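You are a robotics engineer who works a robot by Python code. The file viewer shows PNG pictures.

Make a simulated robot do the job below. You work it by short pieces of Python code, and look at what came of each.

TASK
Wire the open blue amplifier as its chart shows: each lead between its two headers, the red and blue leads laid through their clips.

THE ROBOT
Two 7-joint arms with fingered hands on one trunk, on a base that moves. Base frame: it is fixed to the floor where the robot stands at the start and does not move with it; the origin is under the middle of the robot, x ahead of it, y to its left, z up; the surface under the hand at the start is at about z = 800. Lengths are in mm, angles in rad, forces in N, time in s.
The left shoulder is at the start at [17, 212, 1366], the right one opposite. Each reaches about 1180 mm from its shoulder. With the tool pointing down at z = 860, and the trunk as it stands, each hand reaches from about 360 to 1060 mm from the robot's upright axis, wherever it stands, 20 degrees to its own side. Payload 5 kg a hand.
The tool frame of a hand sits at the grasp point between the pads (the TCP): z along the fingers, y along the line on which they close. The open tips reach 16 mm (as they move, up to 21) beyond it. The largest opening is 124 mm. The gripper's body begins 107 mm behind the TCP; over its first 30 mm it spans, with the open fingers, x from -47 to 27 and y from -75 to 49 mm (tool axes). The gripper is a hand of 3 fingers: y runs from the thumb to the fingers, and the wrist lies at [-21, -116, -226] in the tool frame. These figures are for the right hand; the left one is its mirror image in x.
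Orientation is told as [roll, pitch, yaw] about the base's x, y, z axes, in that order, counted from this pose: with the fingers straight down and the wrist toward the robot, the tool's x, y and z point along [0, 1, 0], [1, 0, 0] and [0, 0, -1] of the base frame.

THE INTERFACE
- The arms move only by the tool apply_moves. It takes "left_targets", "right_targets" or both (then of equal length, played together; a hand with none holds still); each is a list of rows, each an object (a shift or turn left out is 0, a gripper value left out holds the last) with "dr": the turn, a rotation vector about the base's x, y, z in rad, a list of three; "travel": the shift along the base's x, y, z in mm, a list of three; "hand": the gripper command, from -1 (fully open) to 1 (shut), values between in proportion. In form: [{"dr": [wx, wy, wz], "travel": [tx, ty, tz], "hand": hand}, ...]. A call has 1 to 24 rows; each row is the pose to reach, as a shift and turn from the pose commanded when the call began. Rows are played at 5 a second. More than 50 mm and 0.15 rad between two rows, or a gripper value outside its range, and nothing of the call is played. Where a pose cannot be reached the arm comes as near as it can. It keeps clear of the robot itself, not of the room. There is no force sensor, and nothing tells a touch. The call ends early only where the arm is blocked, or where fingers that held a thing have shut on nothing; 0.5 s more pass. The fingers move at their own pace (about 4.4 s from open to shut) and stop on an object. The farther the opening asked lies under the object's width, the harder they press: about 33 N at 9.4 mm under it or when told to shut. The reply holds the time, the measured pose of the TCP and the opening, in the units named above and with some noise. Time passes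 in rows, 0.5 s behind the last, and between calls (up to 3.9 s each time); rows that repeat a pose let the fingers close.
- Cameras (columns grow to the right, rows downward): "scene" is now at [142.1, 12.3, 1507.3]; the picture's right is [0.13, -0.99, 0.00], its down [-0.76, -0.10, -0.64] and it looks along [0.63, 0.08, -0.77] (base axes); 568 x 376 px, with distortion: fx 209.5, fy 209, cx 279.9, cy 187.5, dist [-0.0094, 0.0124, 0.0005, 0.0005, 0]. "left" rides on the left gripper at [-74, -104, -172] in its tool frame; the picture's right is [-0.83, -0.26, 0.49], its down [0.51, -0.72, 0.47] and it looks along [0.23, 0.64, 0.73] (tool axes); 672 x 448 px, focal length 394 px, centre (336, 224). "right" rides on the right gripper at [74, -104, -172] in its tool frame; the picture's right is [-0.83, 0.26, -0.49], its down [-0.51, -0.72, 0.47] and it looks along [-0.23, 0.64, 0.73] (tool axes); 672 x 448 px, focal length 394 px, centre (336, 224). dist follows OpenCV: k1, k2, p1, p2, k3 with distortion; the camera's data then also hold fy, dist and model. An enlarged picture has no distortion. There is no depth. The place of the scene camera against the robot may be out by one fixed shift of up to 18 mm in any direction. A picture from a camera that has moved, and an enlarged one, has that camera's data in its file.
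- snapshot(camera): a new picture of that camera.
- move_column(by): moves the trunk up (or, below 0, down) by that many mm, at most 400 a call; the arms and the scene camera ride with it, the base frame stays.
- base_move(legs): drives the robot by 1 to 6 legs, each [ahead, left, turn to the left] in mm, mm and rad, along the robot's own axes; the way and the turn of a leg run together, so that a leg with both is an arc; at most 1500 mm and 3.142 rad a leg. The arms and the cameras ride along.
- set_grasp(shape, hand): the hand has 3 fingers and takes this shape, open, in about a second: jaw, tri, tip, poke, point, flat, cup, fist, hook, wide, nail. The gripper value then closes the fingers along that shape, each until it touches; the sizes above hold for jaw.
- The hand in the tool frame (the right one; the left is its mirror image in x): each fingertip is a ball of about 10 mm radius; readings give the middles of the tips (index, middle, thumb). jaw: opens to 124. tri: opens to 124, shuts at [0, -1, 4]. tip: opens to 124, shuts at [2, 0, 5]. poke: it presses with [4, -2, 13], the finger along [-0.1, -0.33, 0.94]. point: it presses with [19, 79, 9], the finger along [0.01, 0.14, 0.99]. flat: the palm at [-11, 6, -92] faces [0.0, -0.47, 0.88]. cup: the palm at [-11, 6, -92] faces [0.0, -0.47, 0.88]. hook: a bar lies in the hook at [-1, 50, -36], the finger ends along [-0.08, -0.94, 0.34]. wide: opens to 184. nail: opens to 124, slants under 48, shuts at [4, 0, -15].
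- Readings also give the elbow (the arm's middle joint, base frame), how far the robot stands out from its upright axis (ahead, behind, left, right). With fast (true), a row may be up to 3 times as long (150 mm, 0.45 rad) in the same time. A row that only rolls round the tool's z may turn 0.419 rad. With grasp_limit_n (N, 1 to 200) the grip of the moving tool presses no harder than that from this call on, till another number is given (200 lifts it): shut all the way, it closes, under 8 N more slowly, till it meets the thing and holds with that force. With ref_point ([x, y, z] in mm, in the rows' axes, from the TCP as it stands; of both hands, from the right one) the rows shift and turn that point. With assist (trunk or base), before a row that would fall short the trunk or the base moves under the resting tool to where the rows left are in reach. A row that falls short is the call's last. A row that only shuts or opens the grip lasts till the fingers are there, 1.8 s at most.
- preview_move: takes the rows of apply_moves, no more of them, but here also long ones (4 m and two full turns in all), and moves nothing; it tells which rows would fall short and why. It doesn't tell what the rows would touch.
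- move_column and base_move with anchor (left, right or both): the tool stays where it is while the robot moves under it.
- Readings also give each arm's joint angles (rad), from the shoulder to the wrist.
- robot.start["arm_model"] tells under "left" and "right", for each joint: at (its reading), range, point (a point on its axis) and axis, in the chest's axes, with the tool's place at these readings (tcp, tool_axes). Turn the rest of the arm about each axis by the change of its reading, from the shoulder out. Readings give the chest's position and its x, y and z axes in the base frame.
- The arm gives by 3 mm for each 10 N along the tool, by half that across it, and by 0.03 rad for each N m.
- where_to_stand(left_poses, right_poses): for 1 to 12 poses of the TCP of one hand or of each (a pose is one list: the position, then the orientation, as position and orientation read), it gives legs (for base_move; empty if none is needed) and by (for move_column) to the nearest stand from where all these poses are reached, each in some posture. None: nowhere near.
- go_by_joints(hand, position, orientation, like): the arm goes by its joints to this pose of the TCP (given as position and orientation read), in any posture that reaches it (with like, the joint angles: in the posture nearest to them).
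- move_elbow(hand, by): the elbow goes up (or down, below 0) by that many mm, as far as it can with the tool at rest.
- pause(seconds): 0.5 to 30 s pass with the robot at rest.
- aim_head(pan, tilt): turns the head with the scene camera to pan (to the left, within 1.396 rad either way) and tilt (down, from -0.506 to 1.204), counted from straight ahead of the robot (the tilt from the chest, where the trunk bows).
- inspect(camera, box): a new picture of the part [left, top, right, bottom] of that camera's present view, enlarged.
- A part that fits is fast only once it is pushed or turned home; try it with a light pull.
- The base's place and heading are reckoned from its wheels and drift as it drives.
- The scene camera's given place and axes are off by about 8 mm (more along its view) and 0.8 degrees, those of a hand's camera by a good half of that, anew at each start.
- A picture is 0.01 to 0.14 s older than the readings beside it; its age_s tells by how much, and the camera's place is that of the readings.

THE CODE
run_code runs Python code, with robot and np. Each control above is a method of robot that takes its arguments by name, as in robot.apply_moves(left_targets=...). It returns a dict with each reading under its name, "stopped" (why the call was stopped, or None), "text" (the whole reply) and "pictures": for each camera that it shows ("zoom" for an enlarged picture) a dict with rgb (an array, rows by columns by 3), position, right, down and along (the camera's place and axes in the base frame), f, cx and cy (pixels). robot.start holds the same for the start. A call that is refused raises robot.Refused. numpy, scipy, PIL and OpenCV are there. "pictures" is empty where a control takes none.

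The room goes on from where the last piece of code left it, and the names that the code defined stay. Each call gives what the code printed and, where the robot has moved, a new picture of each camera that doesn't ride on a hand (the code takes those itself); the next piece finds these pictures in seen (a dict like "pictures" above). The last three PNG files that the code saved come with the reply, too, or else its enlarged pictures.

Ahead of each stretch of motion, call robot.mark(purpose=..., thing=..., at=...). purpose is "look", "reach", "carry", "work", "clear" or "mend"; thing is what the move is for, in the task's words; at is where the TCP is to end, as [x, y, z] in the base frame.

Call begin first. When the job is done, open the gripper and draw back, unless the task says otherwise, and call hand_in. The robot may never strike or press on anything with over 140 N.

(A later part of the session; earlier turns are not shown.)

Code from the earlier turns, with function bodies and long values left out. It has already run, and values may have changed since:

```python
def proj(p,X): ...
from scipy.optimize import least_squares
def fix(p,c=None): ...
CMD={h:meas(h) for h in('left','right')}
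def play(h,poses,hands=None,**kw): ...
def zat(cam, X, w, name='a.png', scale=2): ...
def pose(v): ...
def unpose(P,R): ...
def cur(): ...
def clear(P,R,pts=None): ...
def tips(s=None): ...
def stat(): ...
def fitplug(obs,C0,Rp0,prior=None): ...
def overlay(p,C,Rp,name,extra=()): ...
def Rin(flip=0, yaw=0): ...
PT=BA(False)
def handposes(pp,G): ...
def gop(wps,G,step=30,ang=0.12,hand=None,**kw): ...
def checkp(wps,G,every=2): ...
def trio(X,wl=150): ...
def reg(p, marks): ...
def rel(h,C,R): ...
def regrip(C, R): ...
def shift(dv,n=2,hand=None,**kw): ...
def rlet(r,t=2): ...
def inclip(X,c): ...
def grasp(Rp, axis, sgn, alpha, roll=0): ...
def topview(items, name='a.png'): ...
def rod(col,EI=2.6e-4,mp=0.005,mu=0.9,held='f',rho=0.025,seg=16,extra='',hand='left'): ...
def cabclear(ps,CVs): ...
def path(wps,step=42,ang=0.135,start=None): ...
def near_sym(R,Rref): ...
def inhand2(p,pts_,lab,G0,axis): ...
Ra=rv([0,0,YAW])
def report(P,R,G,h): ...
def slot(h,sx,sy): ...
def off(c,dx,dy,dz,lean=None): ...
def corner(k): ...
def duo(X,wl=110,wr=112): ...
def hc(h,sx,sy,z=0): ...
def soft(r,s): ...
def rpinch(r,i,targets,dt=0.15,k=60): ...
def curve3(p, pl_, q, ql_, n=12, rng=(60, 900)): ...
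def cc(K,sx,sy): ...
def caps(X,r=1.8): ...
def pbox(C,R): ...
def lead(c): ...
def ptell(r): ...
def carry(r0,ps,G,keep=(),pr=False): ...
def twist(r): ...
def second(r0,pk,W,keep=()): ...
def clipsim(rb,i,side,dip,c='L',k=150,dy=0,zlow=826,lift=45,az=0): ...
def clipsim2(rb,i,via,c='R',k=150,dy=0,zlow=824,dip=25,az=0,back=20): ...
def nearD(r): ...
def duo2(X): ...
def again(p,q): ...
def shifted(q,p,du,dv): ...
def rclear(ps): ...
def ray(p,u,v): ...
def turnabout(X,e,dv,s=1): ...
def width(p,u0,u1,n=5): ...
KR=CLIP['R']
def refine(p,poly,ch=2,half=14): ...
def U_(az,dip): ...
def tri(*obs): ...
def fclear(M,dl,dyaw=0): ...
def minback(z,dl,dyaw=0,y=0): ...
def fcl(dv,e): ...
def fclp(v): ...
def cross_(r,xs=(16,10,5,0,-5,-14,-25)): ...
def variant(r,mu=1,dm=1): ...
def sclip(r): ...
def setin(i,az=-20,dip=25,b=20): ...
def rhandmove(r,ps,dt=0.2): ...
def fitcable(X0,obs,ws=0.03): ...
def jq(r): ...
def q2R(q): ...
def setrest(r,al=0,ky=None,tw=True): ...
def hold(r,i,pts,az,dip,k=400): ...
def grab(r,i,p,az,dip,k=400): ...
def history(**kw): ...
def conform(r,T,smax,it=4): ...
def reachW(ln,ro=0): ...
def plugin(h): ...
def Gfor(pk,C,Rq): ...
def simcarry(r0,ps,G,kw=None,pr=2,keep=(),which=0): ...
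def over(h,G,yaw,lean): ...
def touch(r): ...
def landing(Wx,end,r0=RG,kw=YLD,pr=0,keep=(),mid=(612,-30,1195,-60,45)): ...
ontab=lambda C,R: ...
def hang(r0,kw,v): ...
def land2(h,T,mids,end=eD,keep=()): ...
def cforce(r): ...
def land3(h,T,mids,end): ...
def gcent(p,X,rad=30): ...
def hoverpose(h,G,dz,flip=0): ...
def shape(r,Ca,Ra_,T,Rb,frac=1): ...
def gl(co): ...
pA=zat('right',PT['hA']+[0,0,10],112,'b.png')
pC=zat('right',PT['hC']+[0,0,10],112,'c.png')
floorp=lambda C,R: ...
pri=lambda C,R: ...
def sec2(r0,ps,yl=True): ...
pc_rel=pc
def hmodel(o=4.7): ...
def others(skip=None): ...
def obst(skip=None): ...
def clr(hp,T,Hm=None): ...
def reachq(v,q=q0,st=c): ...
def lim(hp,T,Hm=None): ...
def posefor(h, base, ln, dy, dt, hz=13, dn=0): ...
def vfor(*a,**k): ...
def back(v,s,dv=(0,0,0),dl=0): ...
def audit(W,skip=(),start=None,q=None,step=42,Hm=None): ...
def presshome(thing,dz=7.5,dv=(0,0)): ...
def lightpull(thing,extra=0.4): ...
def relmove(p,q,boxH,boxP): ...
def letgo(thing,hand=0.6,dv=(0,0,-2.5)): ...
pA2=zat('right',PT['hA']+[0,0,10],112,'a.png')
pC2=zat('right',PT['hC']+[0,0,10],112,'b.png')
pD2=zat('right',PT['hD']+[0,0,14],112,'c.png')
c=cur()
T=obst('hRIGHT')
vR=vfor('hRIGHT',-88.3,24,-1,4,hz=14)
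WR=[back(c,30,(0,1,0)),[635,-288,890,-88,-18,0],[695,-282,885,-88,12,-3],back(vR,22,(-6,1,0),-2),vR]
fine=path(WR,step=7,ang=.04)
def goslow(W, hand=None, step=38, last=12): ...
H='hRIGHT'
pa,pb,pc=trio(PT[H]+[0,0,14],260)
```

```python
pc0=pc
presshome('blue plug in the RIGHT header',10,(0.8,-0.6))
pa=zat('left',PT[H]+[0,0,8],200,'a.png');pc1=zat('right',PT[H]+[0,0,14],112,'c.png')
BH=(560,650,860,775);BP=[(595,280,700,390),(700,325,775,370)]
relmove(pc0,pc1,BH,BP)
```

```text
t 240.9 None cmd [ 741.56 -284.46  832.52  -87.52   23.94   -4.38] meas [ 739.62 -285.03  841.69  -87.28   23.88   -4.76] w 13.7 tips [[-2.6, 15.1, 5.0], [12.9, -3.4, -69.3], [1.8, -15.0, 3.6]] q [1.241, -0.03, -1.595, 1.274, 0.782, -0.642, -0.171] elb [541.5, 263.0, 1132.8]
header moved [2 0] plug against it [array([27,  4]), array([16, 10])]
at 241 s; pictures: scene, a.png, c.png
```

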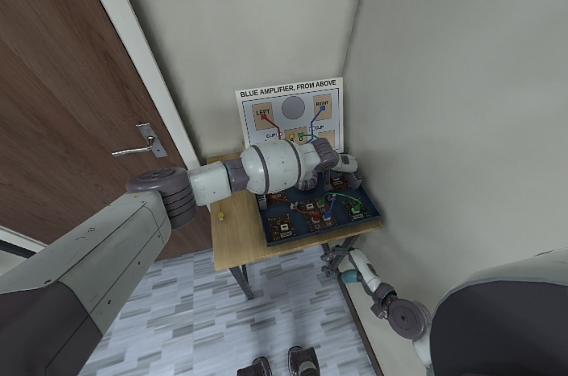

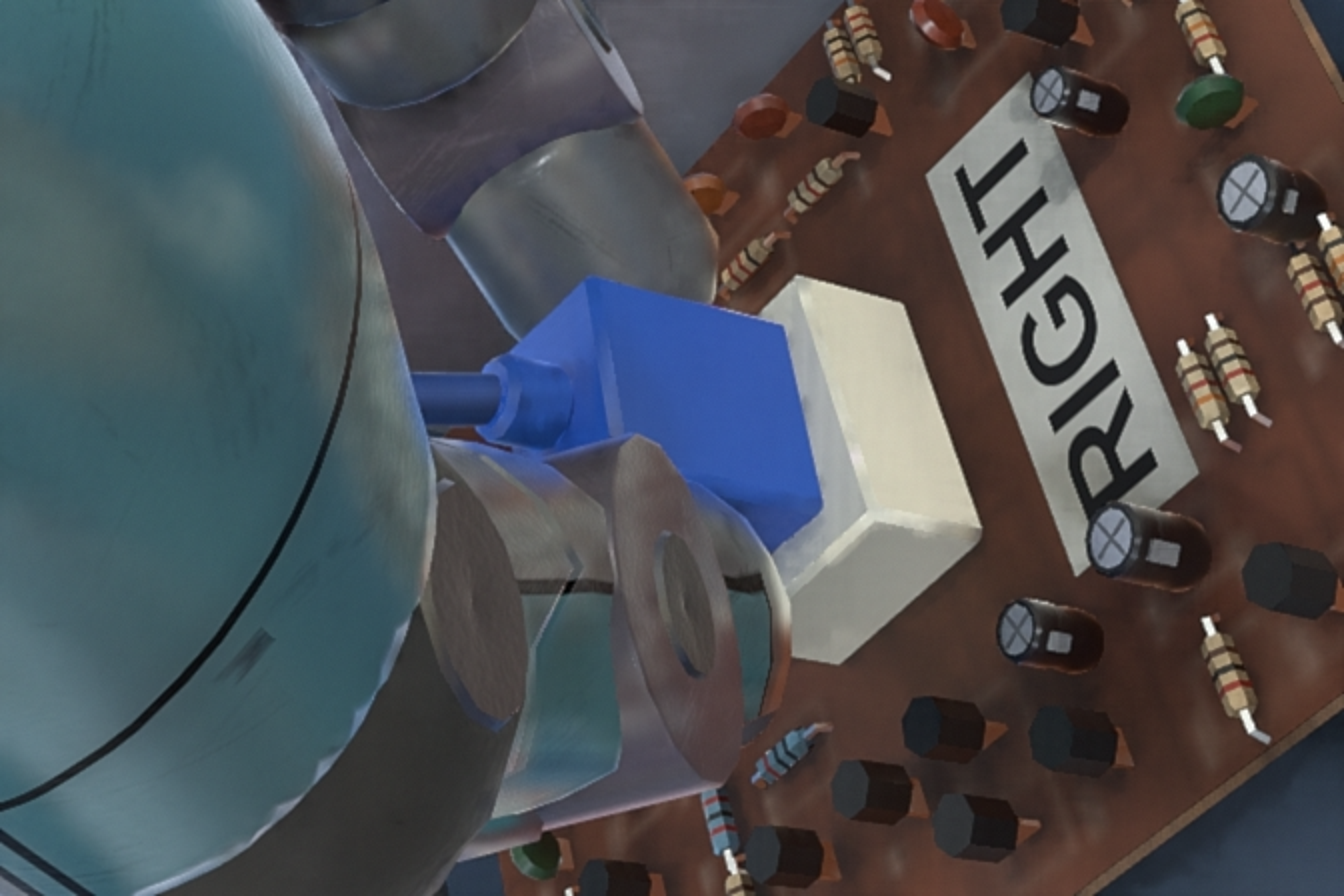

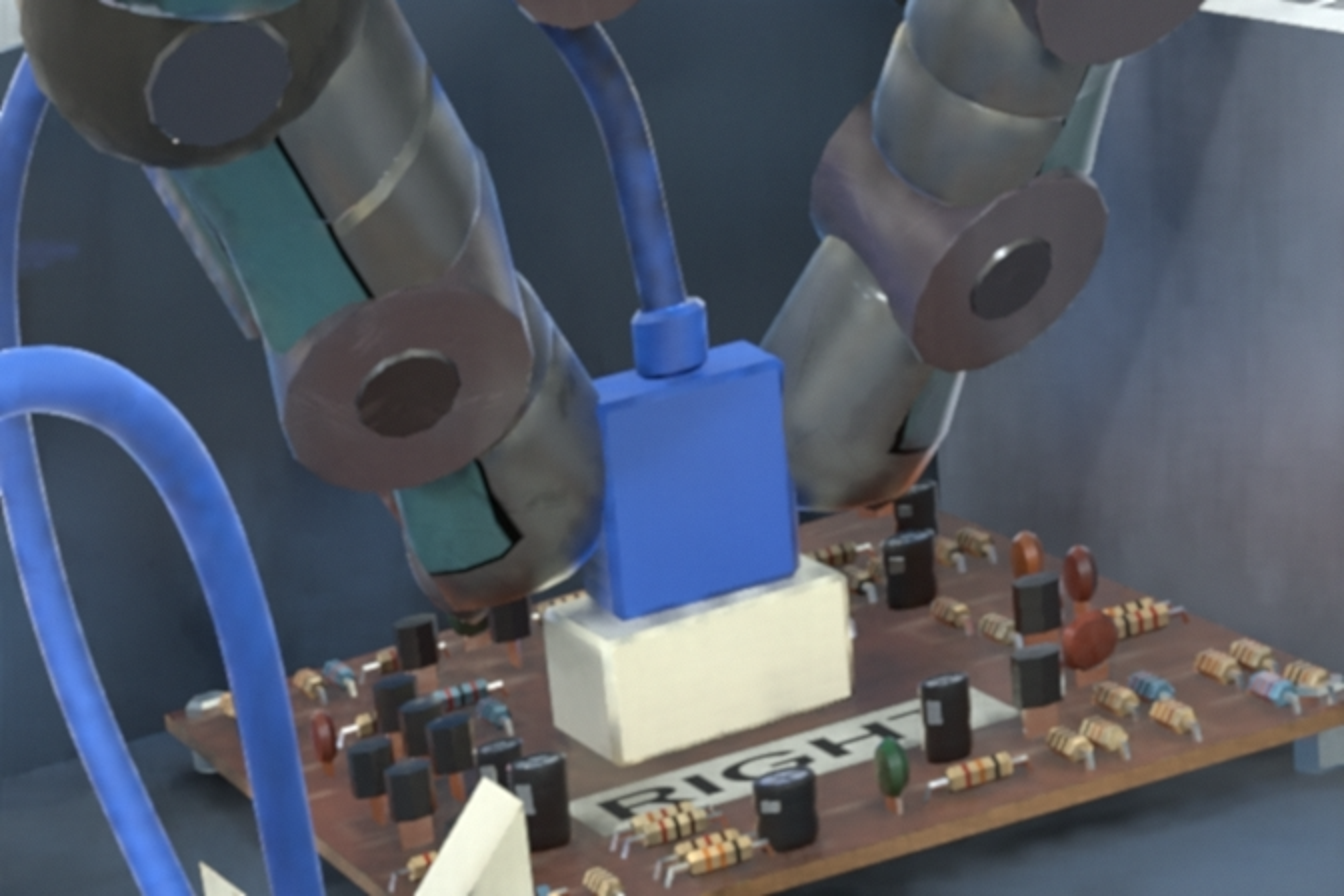

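```python
lightpull('blue plug in the RIGHT header',0.0)
pc2=zat('right',PT[H]+[0,0,14],112,'a.png');BP=[(620,285,725,390)]
relmove(pc1,pc2,BH,BP)
letgo('blue plug in the RIGHT header',0.62)
pc3=zat('right',PT[H]+[0,0,14],112,'b.png');relmove(pc1,pc3,BH,BP)
pk_=zat('right',KR,112,'c.png')
```

```text
t 241.5 None cmd [ 740.59 -284.74  841.69  -87.52   23.94   -4.38] meas [ 740.1  -285.6   844.09  -87.47   23.72   -4.32] w 13.6 tips [[-2.6, 15.1, 5.0], [13.2, -3.7, -70.7], [0.8, -15.0, 2.4]] q [1.244, -0.028, -1.593, 1.285, 0.782, -0.651, -0.169] elb [541.1, 259.2, 1136.7]
header moved [-4 -7] plug against it [array([ 1, -1])]
t 243.6 None cmd [ 740.59 -284.74  839.19  -87.52   23.94   -4.38] meas [ 740.2  -284.    841.49  -87.47   23.72   -4.32] w 24.0 tips [[-2.1, 20.8, 4.5], [12.3, -5.0, -58.8], [0.4, -22.6, 2.0]] q [1.241, -0.03, -1.595, 1.278, 0.784, -0.648, -0.173] elb [535.6, 261.4, 1131.8]
header moved [-3  0] plug against it [array([-5,  0])]
at 244 s; pictures: scene, a.png, b.png, c.png
```

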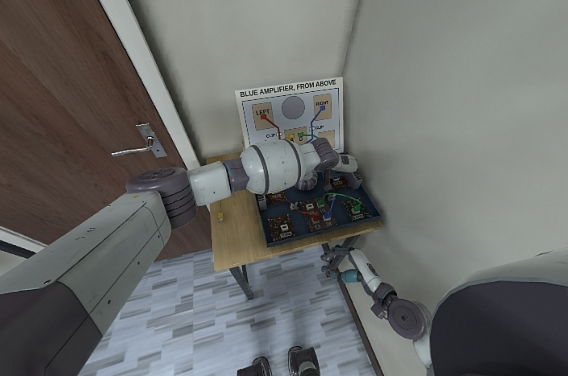

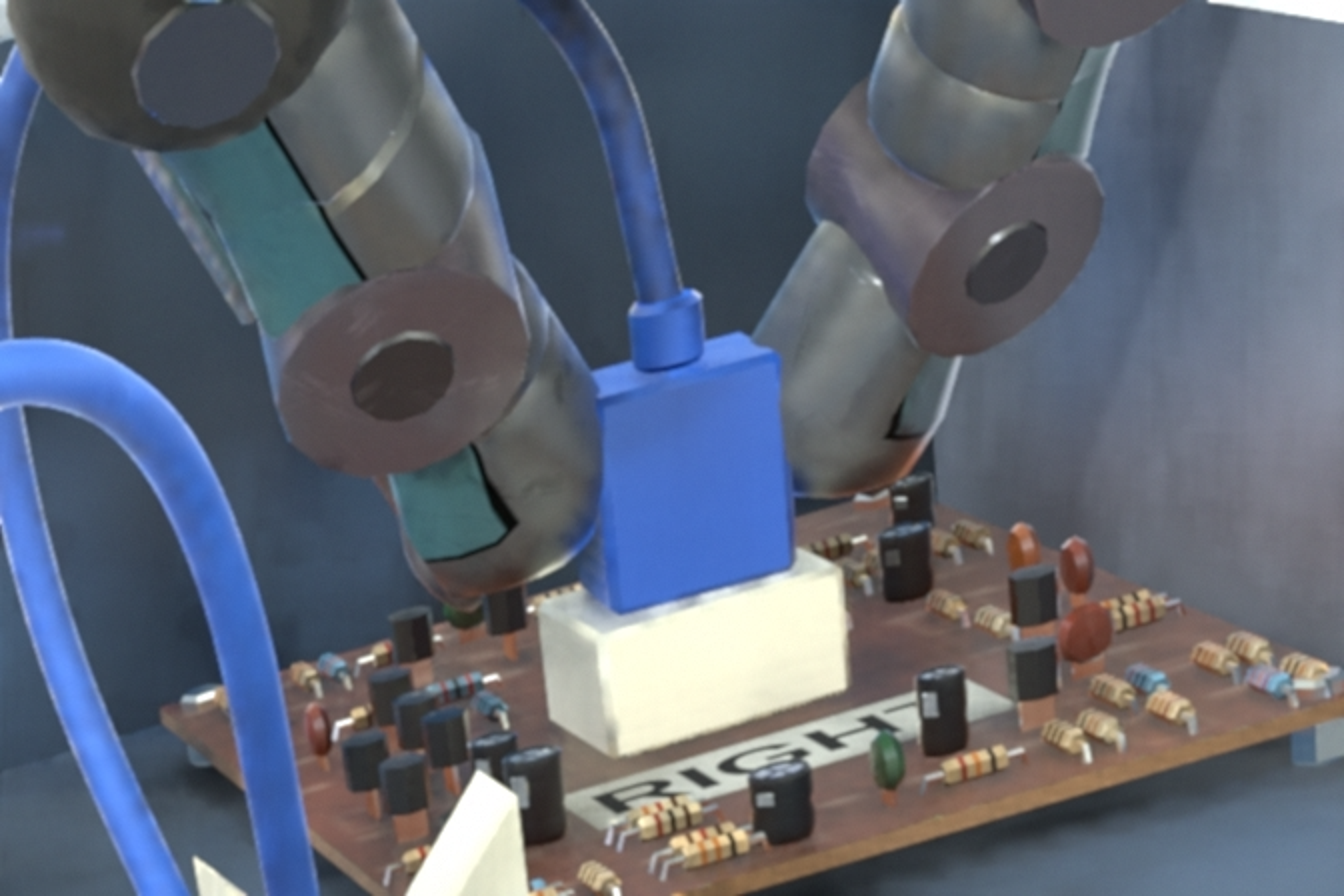

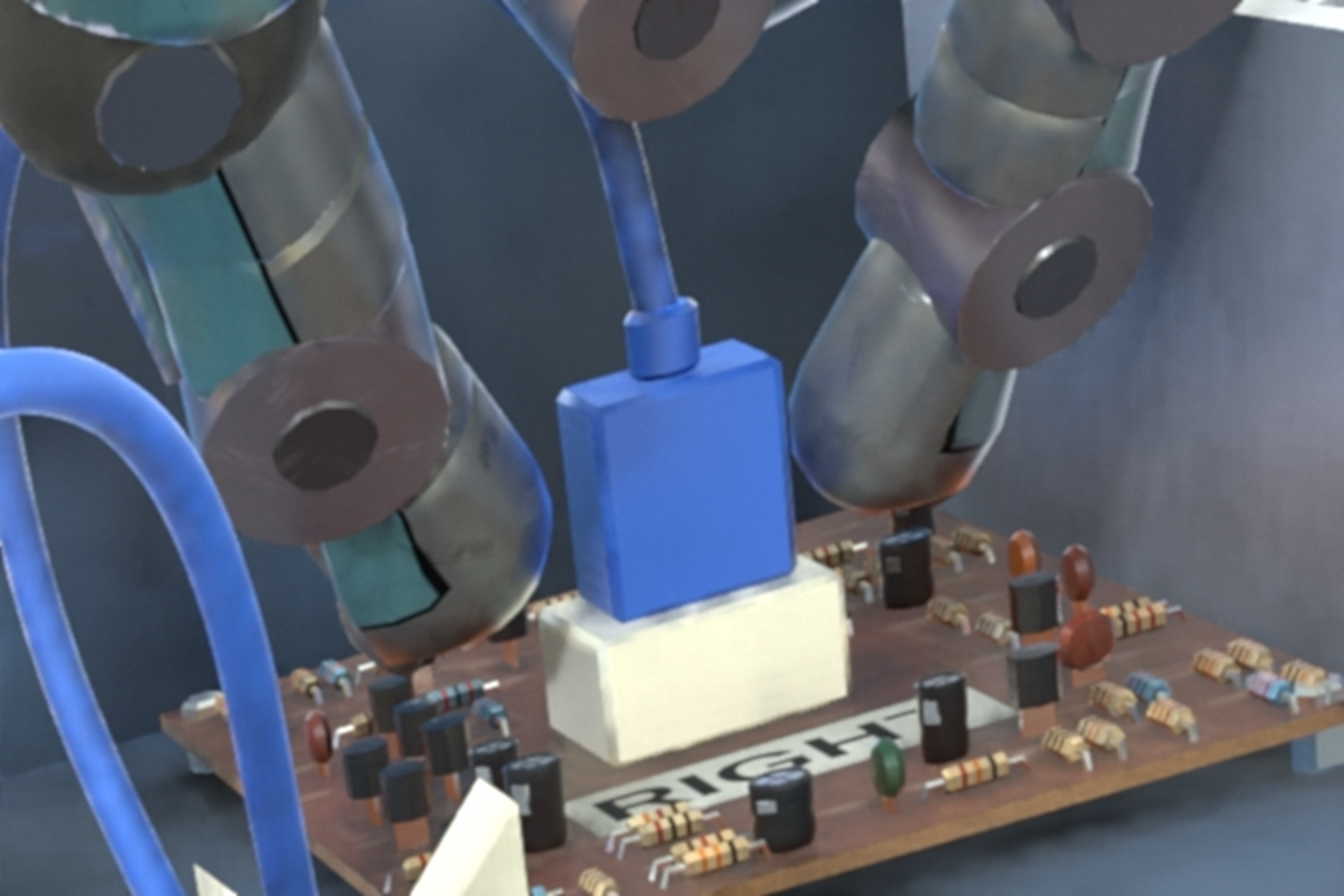

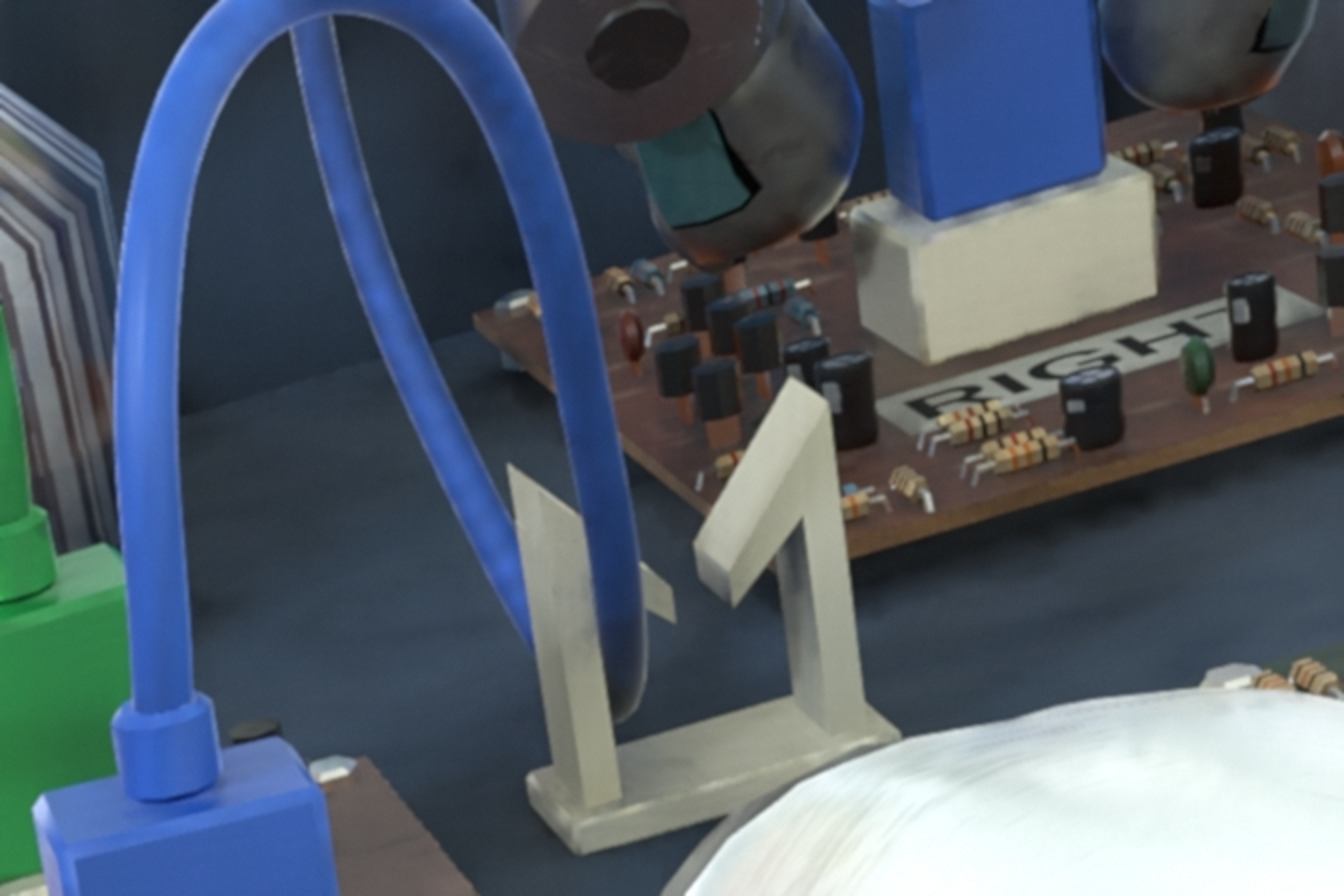

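```python
c=cur()
HO=hmodel(3.0)
vC=vfor('hC',-178.3,43,0,0,hz=12.5);vC[3]-=360*(vC[3]>0);print(vC)
WC=[back(c,25,(-4,1,3),-3),[722,-262,915,-97,15,-2],[680,-170,950,-130,22,0],[610,-120,945,-165,35,0],back(vC,62,(2,0,22)),back(vC,12,(0,0,2)),vC]
qC=audit(WC,step=42,Hm=hmodel(2))
vA=vfor('hA',-178.3,-4,0,0,hz=12.5);vA[3]-=360*(vA[3]>0);print(vA)
WA=[back(vC,14,(0,0,6)),[566,-150,862,-178.3,25,0],vA+[0,-3,10,0,4,0],vA]
qA_=audit(WA,start=vC,q=qC,Hm=hmodel(2))
```

```text
[ 567.02 -176.68  842.06 -178.3    43.      0.  ]
red 14.4 at 64 / 65 [81, 92, 106, 122, 138, 154, 164, 171, 172, 167, 161, 154, 143, 132, 122, 112, 102, 92, 83, 74, 66, 58, 52, 45, 37, 30, 25, 19, 17, 18, 19, 17, 14]
blue 6.5 at 0 / 65 [6, 10, 16, 20, 22, 27, 35, 45, 54, 64, 74, 86, 84, 81, 78, 76, 74, 73, 72, 72, 73, 73, 72, 68, 63, 57, 49, 39, 29, 21, 14, 11, 10]
green 10.6 at 0 / 65 [11, 24, 40, 59, 80, 101, 109, 107, 104, 100, 92, 80, 70, 60, 51, 44, 39, 35, 34, 35, 38, 42, 46, 48, 42, 37, 34, 30, 28, 25, 22, 19, 15]
parts 1.7 at 0 / 65 [2, 6, 16, 28, 40, 52, 62, 71, 81, 91, 94, 95, 96, 98, 95, 93, 91, 91, 91, 93, 94, 90, 86, 81, 73, 65, 54, 43, 32, 23, 13, 5, 4]
boxes 9.0 at 0 / 65 [9, 11, 19, 27, 38, 50, 58, 58, 59, 61, 65, 69, 72, 74, 76, 77, 79, 82, 85, 89, 93, 98, 105, 110, 101, 88, 76, 64, 53, 42, 33, 25, 18]
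right hand 75 rows 16
2 [ 718 -249  925 -102   15   -1] [ 1.39  0.05 -1.56  1.37  1.33 -0.79 -0.58] [ 571  298 1196] err 0.0 [(58, 'trafo', 5), (75, 'sinkR', 0)]
5 [ 689 -183  949 -124   20    0] [ 1.39  0.19 -1.53  1.53  1.56 -0.88 -1.08] [ 570  367 1201] err 0.0 [(73, 'trafo', 5), (122, 'wallB', 5)]
8 [ 653 -141  949 -146   27    0] [ 1.34  0.28 -1.48  1.61  1.74 -0.99 -1.57] [ 554  412 1182] err 0.0 [(83, 'trafo', 5), (128, 'floor', 0)]
11 [ 607 -120  944 -166   36    0] [ 1.27  0.33 -1.43  1.66  1.88 -1.13 -2.01] [ 536  435 1156] err 0.0 [(105, 'trafo', 5), (122, 'wallF', 0)]
14 [ 567 -154  875 -178   43    0] [ 1.15  0.26 -1.45  1.54  1.91 -1.17 -2.34] [ 515  400 1104] err 0.0 [(41, 'wallF', 0), (54, 'floor', 0)]
15 [ 567 -177  842 -178   43    0] [ 1.12  0.2  -1.46  1.45  1.89 -1.16 -2.39] [ 510  372 1090] err 0.0 [(18, 'wallF', 1), (21, 'floor', 0)]
[ 565.76 -132.69  842.05 -178.3    -4.      0.  ]
red 7.2 at 22 / 24 [17, 19, 19, 18, 18, 19, 19, 18, 17, 16, 15, 14, 14, 13, 12, 11, 11, 10, 10, 9, 8, 8, 7, 9]
blue 10.3 at 1 / 24 [12, 10, 12, 14, 16, 17, 18, 19, 20, 21, 22, 24, 25, 26, 27, 28, 28, 26, 25, 24, 23, 22, 20, 18]
green 13.6 at 23 / 24 [16, 17, 20, 22, 23, 24, 24, 25, 25, 25, 26, 26, 26, 26, 26, 26, 26, 25, 24, 24, 22, 20, 18, 14]
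parts 4.1 at 23 / 24 [4, 5, 8, 10, 12, 12, 13, 14, 13, 13, 12, 11, 11, 10, 10, 9, 8, 7, 7, 6, 5, 5, 4, 4]
boxes 20.0 at 23 / 24 [22, 26, 28, 29, 30, 30, 30, 30, 30, 31, 31, 31, 30, 30, 30, 29, 29, 28, 27, 27, 26, 25, 23, 20]
right hand 77 rows 7
2 [ 566 -150  862 -178   25    0] [ 1.27  0.15 -1.56  1.47  1.86 -1.28 -2.08] [ 547  348 1144] err 0.0 [(31, 'wallF', 0), (41, 'floor', 0)]
5 [ 566 -138  855 -178    3    0] [ 1.36 -0.01 -1.68  1.31  1.86 -1.47 -1.85] [ 564  273 1182] err 0.0 [(26, 'wallF', 0), (34, 'floor', 0)]
6 [ 566 -133  842 -178   -4    0] [ 1.37 -0.07 -1.72  1.23  1.87 -1.54 -1.81] [ 562  243 1184] err 0.0 [(20, 'wallF', 0), (21, 'floor', 5)]
at 244 s; pictures: none, as the robot has not moved
```

```python
WC[-1]=vC+[0.5,0,-1,0,0,0]
robot.mark(purpose='reach',thing='blue plug in header C, not yet fully home',at=[float(v) for v in pose(WC[-1])[0]])
goslow(WC,step=40)
H='hC'
pa,pb,pc=trio(PT[H]+[0,0,14],260)
print((tips()-PT[H]-[0,0,10])@Ra)
```

```text
t 247.8 None cmd [ 567.52 -176.68  841.06 -178.3    43.      0.  ] meas [ 568.66 -176.82  842.72 -178.14   42.8    -0.16] w 23.9 tips [[-2.1, 20.8, 4.5], [12.0, -5.2, -56.4], [0.4, -22.6, 2.0]] q [1.119, 0.199, -1.457, 1.445, 1.892, -1.168, -2.384] elb [509.9, 372.5, 1088.4]
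[[-19.16   0.61   2.46]
 [  6.93  31.65  56.67]
 [ 24.24   0.5    5.9 ]]
at 248 s; pictures: scene, a.png, b.png, c.png
```

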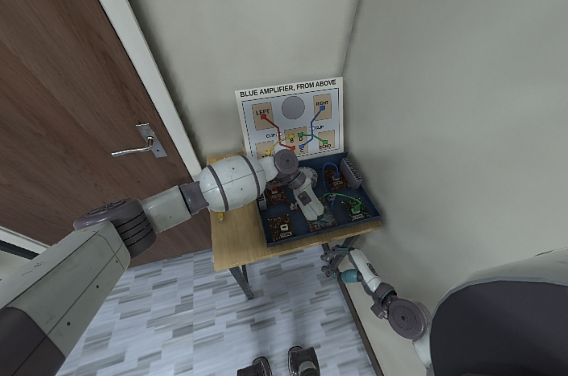

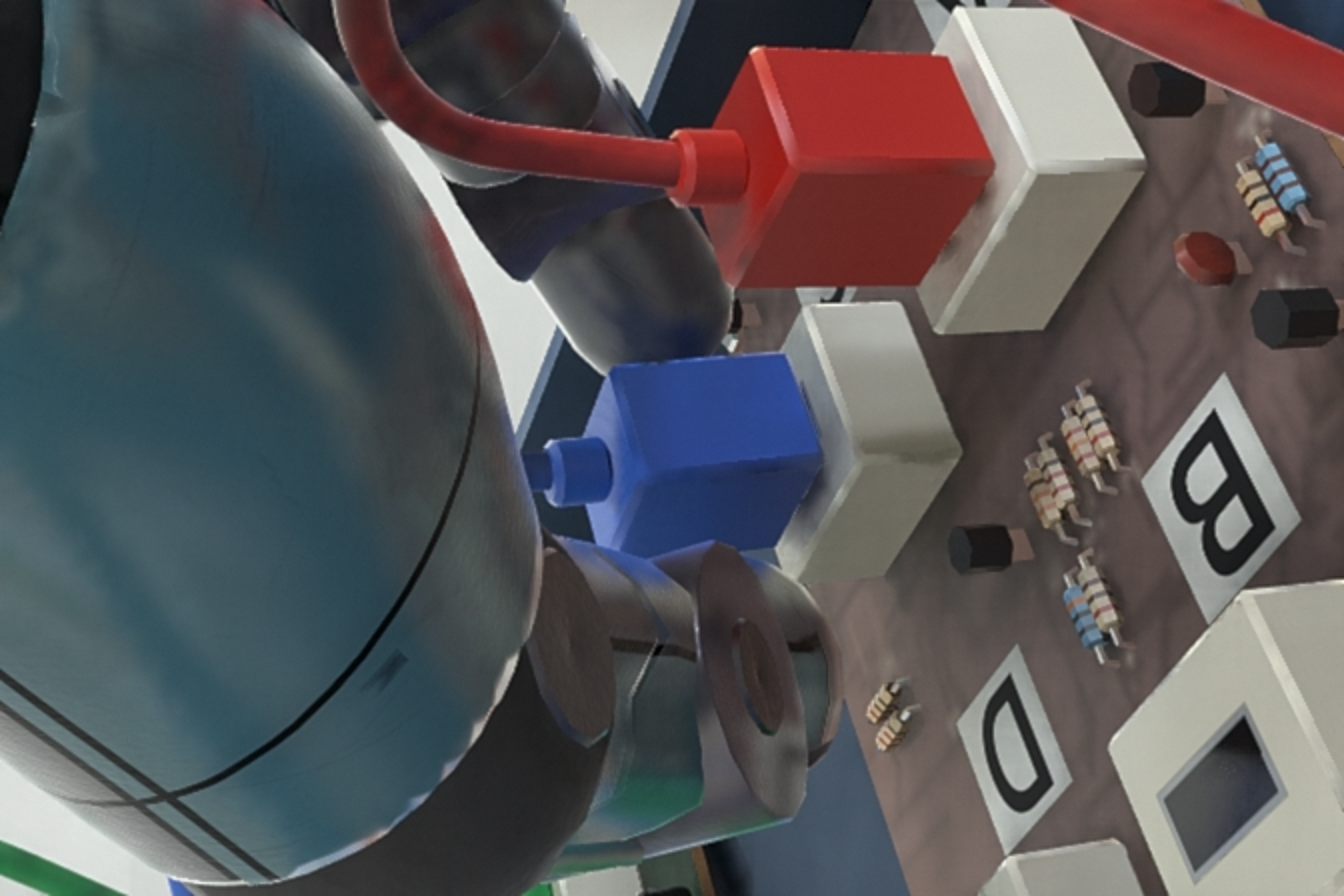

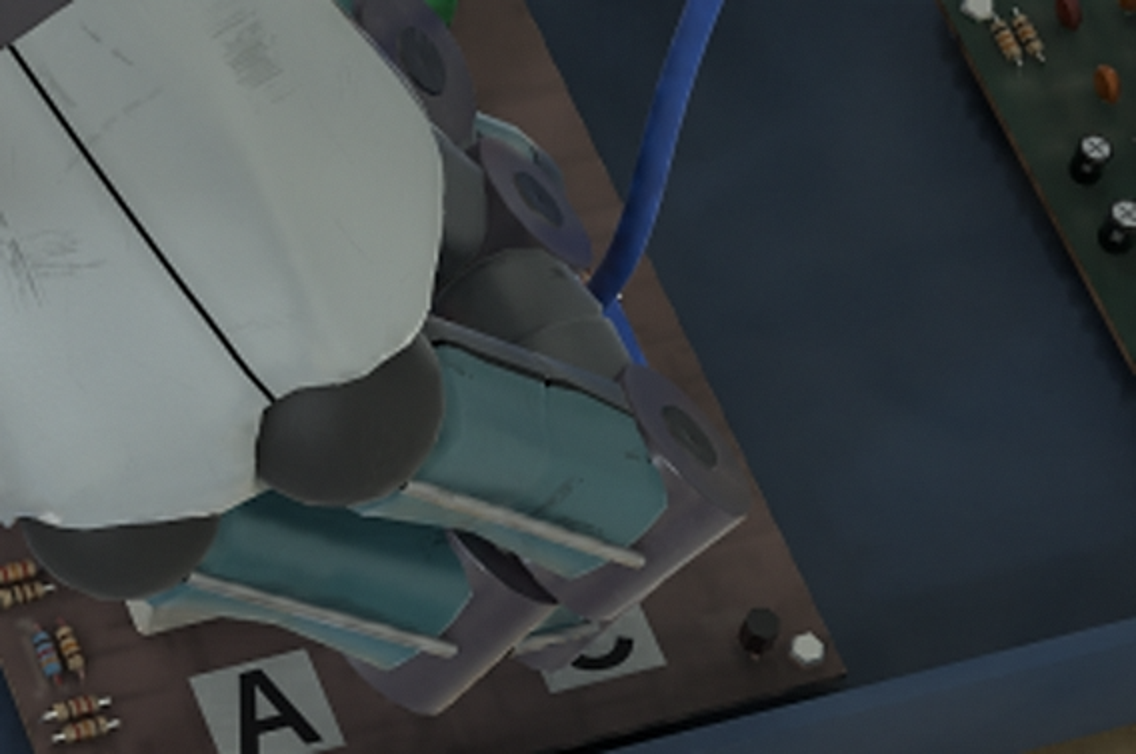

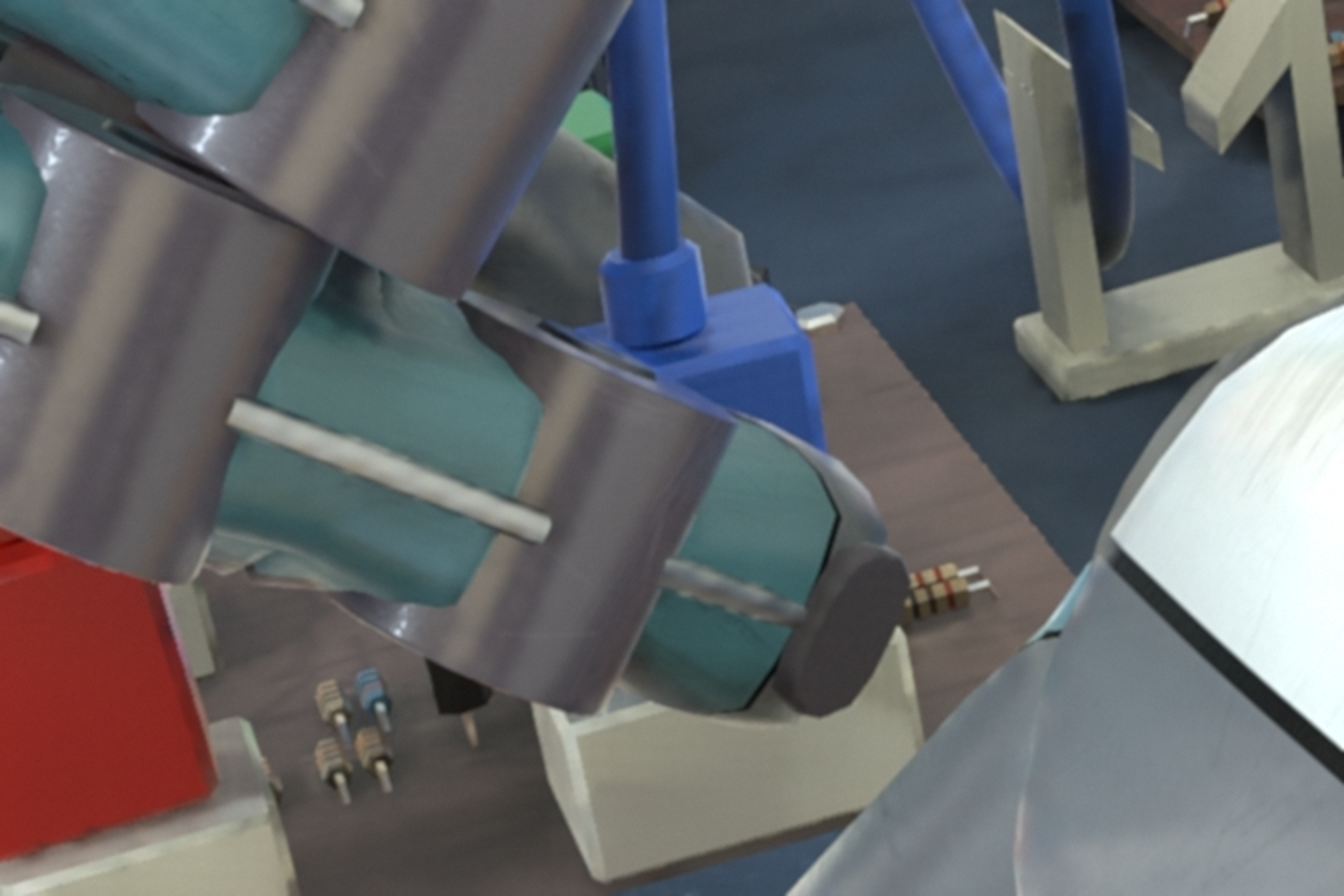

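```python
def handoff_(p,marks):
    # shift of the world against the hand, from known points in the hand's picture
    q=fix(p);s=least_squares(lambda x:np.r_[np.concatenate([proj(q,X+x)-np.array(u)/2 for X,u in marks]),x/3],np.zeros(3));print('world seen shifted by',s.x,'res',s.fun[:-3].round(1));return s.x
sh=handoff_(pa,[(hc('hC',1,1),(858,455)),(hc('hC',-1,1),(806,303)),(hc('hA',1,1),(1033,167)),(hc('hA',-1,1),(955,5)),(hc('hA',1,-1),(936,335)),(PT['hB'],(1222,793))])
ob={'-++':(641,473),'-+-':(613,365),'+++':(823,460),'++-':(783,352)}
C,R=fitplug([(fix(pa),ob)],PT[H]+sh+[0,0,10.7],Rin(0),lambda C,R:(C-PT[H]-sh-[0,0,10.7])/.7);rel(H,C-sh,R)
print((tips()-sh-PT[H]-[0,0,10])@Ra)
```

```text
world seen shifted by [ 0.51 -0.17 -0.1 ] res [ 1.1  1.8 -1.6  0.2  0.2 -0.4  0.1  0.4 -0.7 -0.8  0.6 -0.8]
fit rms mm 0.16 max 0.29
tongue tip from slot [ 0.63 -0.48 -6.8 ] centre [ 0.54 -0.82 11.2 ] turn xyz [ 1.11 -0.28  0.45]
[[-19.67   0.79   2.56]
 [  6.42  31.83  56.77]
 [ 23.74   0.68   6.  ]]
at 248 s; pictures: none, as the robot has not moved
```

```python
pc0=pc
presshome('blue plug in header C',10,(-1.2,0))
pa=zat('left',PT[H]+[0,0,8],200,'a.png');pc1=zat('right',PT[H]+[0,0,14],112,'c.png')
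BH=(1000,290,1290,410);BP=[(595,225,720,345),(735,275,820,345)]
relmove(pc0,pc1,BH,BP)
```

```text
t 250.1 None cmd [ 566.32 -176.68  831.06 -178.3    43.      0.  ] meas [ 566.66 -175.25  840.24 -177.97   43.2    -0.31] w 7.5 tips [[-3.3, 14.1, 4.4], [12.1, -5.1, -69.1], [2.3, -12.2, 3.0]] q [1.108, 0.199, -1.452, 1.44, 1.89, -1.166, -2.395] elb [504.8, 370.5, 1084.9]
header moved [ 12 -12] plug against it [array([-5, 24]), array([-6, -1])]
at 250 s; pictures: scene, a.png, c.png
```

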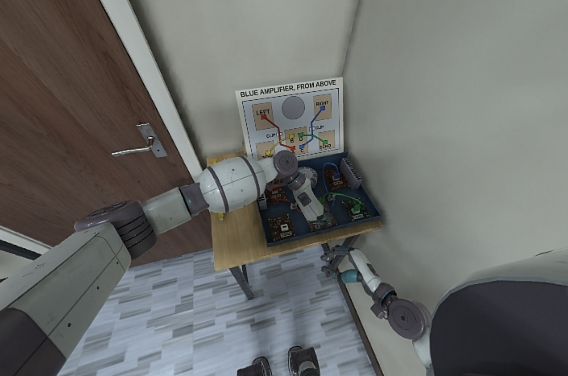

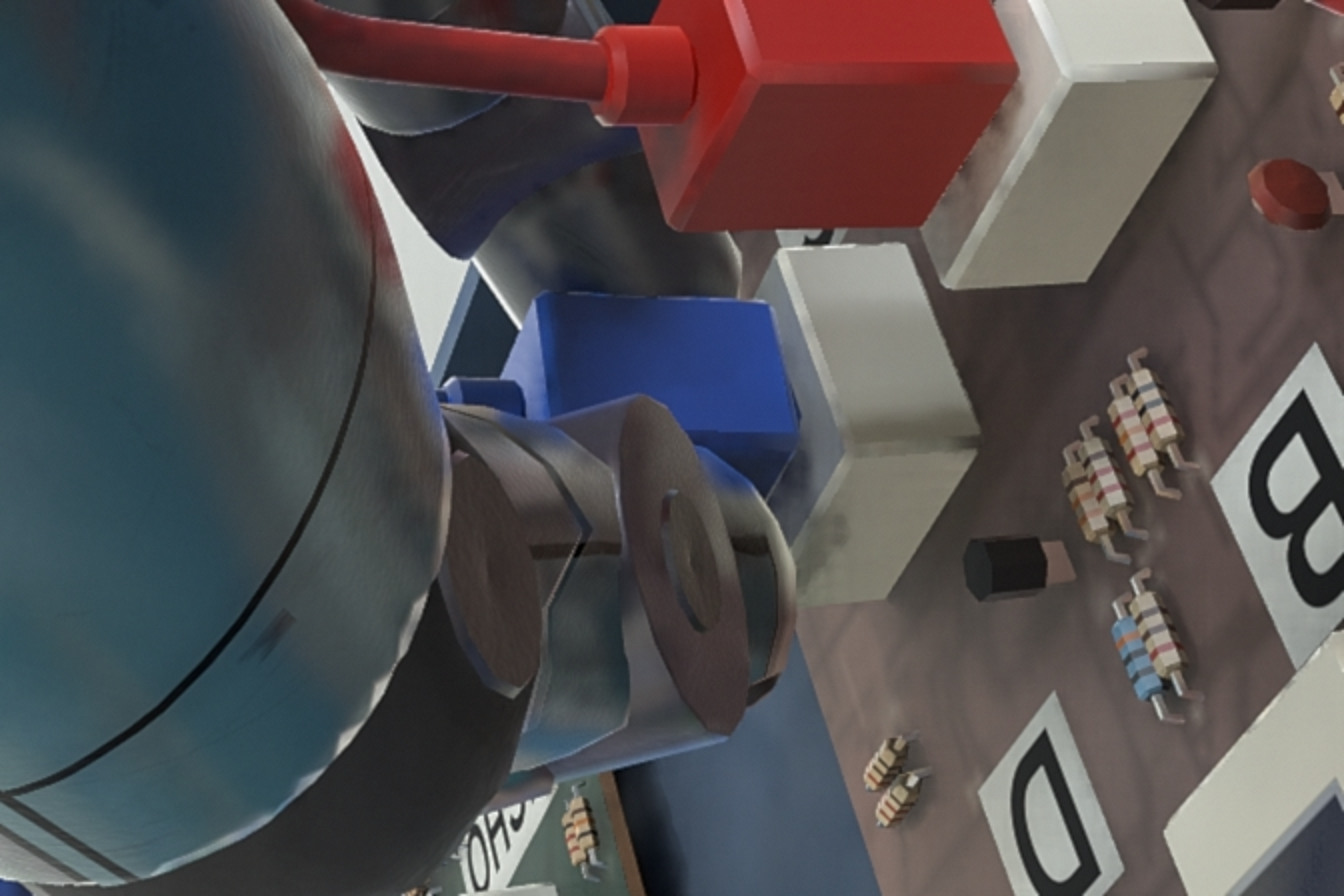

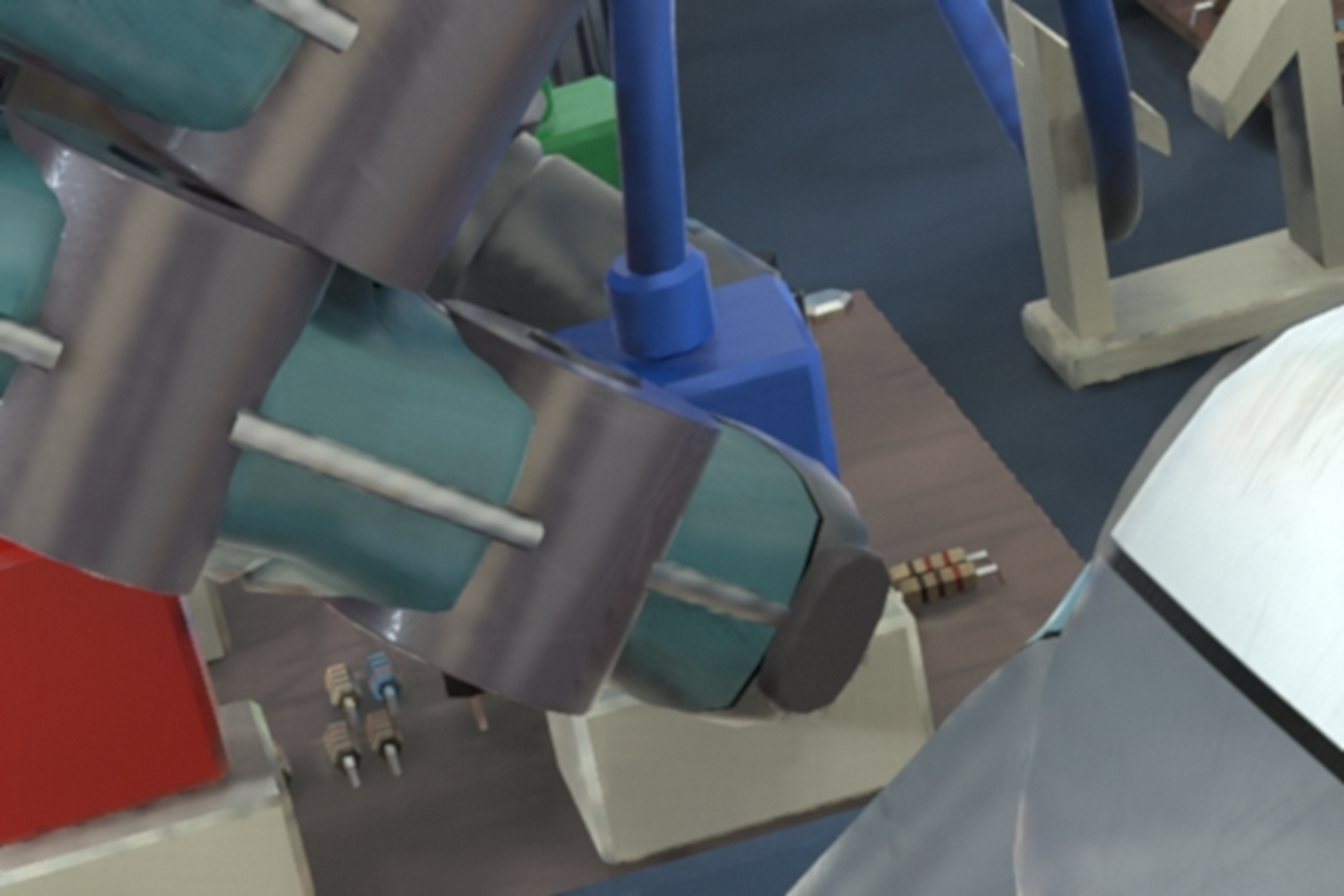

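```python
qa=reg(pa,[(hc('hC',1,1),(847,448)),(hc('hC',-1,1),(781,246)),(hc('hA',1,1),(1067,72)),(hc('hA',1,-1),(946,292))])
qc=reg(pc1,[(hc('hC',-1,1),(581,718)),(hc('hC',-1,-1),(912,620)),(hc('hA',1,-1),(256,698))])
ob_a={'-+-':(539,292),'+++':(800,438),'++-':(768,300)}
ob_c={'--+':(777,271),'---':(821,351)}
C,R=fitplug([(qa,ob_a),(qc,ob_c)],PT[H]+[0,0,10.7],Rin(0));tip,e=rel(H,C,R)
overlay(qa,C,R,'a.png');overlay(qc,C,R,'c.png')
```

```text
left reg [ 1.05 -0.59 -0.39  0.17  0.31 -0.39] res [ 1.9   0.96 -1.64  0.21  0.71  0.43 -0.88 -1.68]
right reg [-0.42 -0.26 -0.5  -0.   -0.34 -0.59] res [-0.94 -1.28  1.16 -0.16 -0.34  1.46]
fit rms mm 0.09 max 0.16
tongue tip from slot [ 0.94  0.21 -7.25] centre [-1.16 -0.13 10.62] turn xyz [ 1.07 -6.68 -0.05]
at 250 s; pictures: a.png, c.png
```

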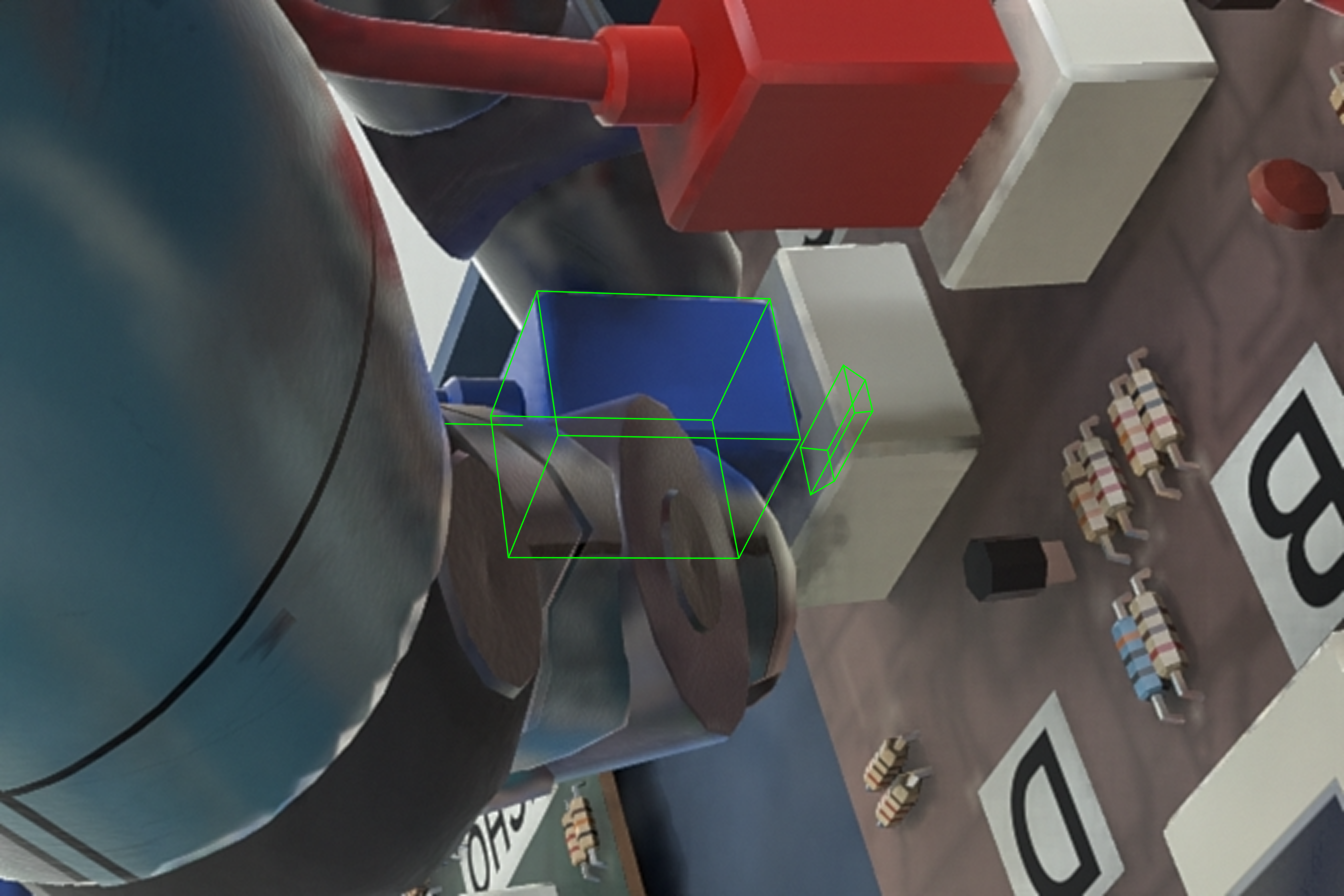

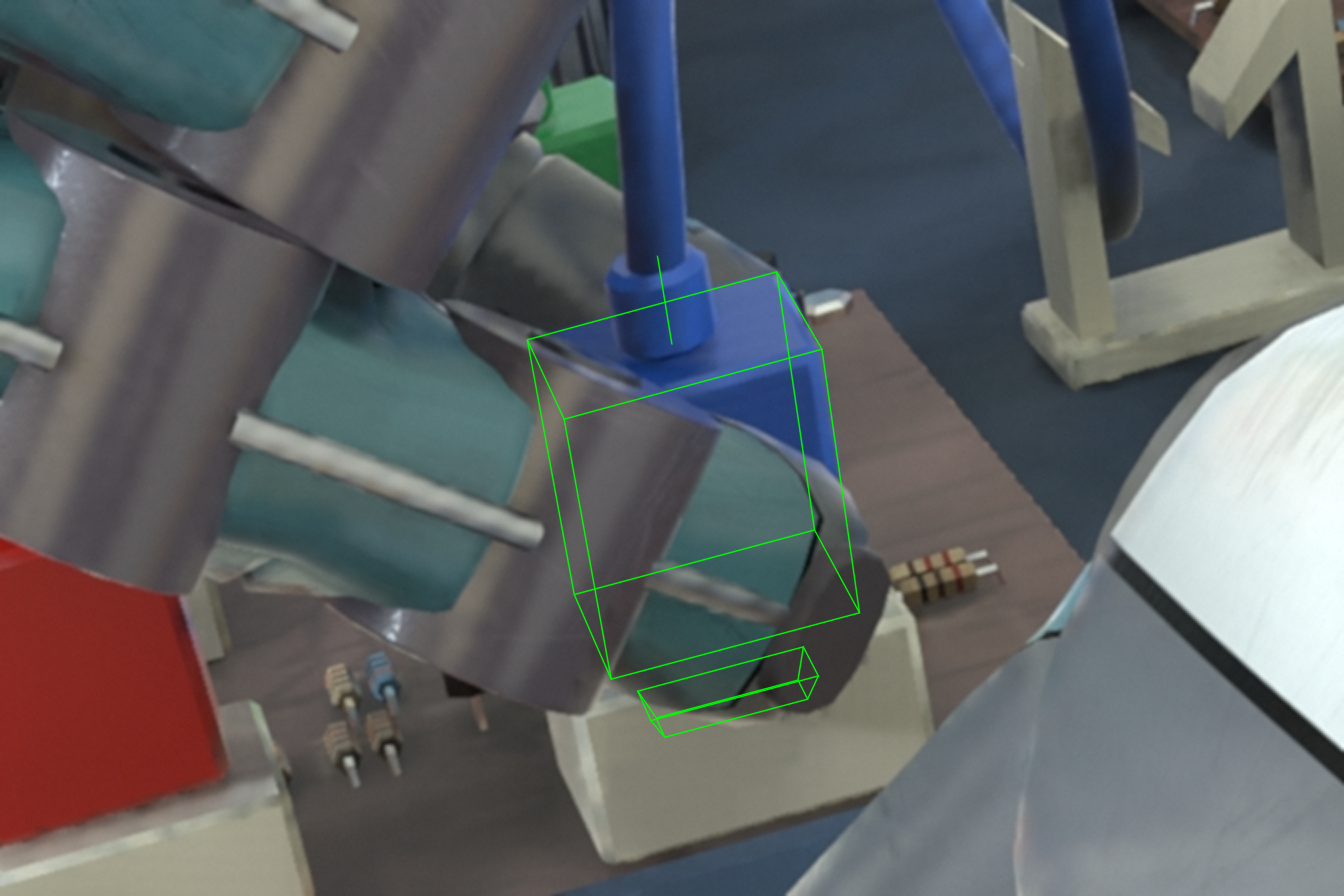

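```python
hp=turnabout(PT[H]+Ra@[-7,0,-9],[-0.7,6.5,0],[0.6,0,0]);print(unpose(*hp),clr((hp[0]+[0,0,9],hp[1]),obst(H),hmodel(-3)))
P,R_=CMD['left'];mid=turnabout(PT[H]+Ra@[-7,0,-9],[-0.35,3.25,0],[0.3,0,0])
play('left',[mid,hp]);stat()
pa=zat('left',PT[H]+[0,0,8],200,'a.png');pc1=zat('right',PT[H]+[0,0,14],112,'c.png')
relmove(pc0,pc1,BH,BP)
```

```text
[ 568.06 -176.51  830.27 -172.17   43.35   -8.96] [9.2, 11.8]
t 250.8 None cmd [ 568.06 -176.51  830.27 -172.17   43.35   -8.96] meas [ 567.83 -176.53  838.4  -171.94   43.81   -9.07] w 7.7 tips [[-3.3, 14.1, 4.4], [12.2, -2.6, -70.3], [3.5, -11.0, 2.4]] q [1.082, 0.178, -1.414, 1.361, 1.981, -1.237, -2.433] elb [500.3, 363.0, 1074.7]
header moved [ 7 -8] plug against it [array([-7, 21]), array([-5, -1])]
at 251 s; pictures: scene, a.png, c.png
```

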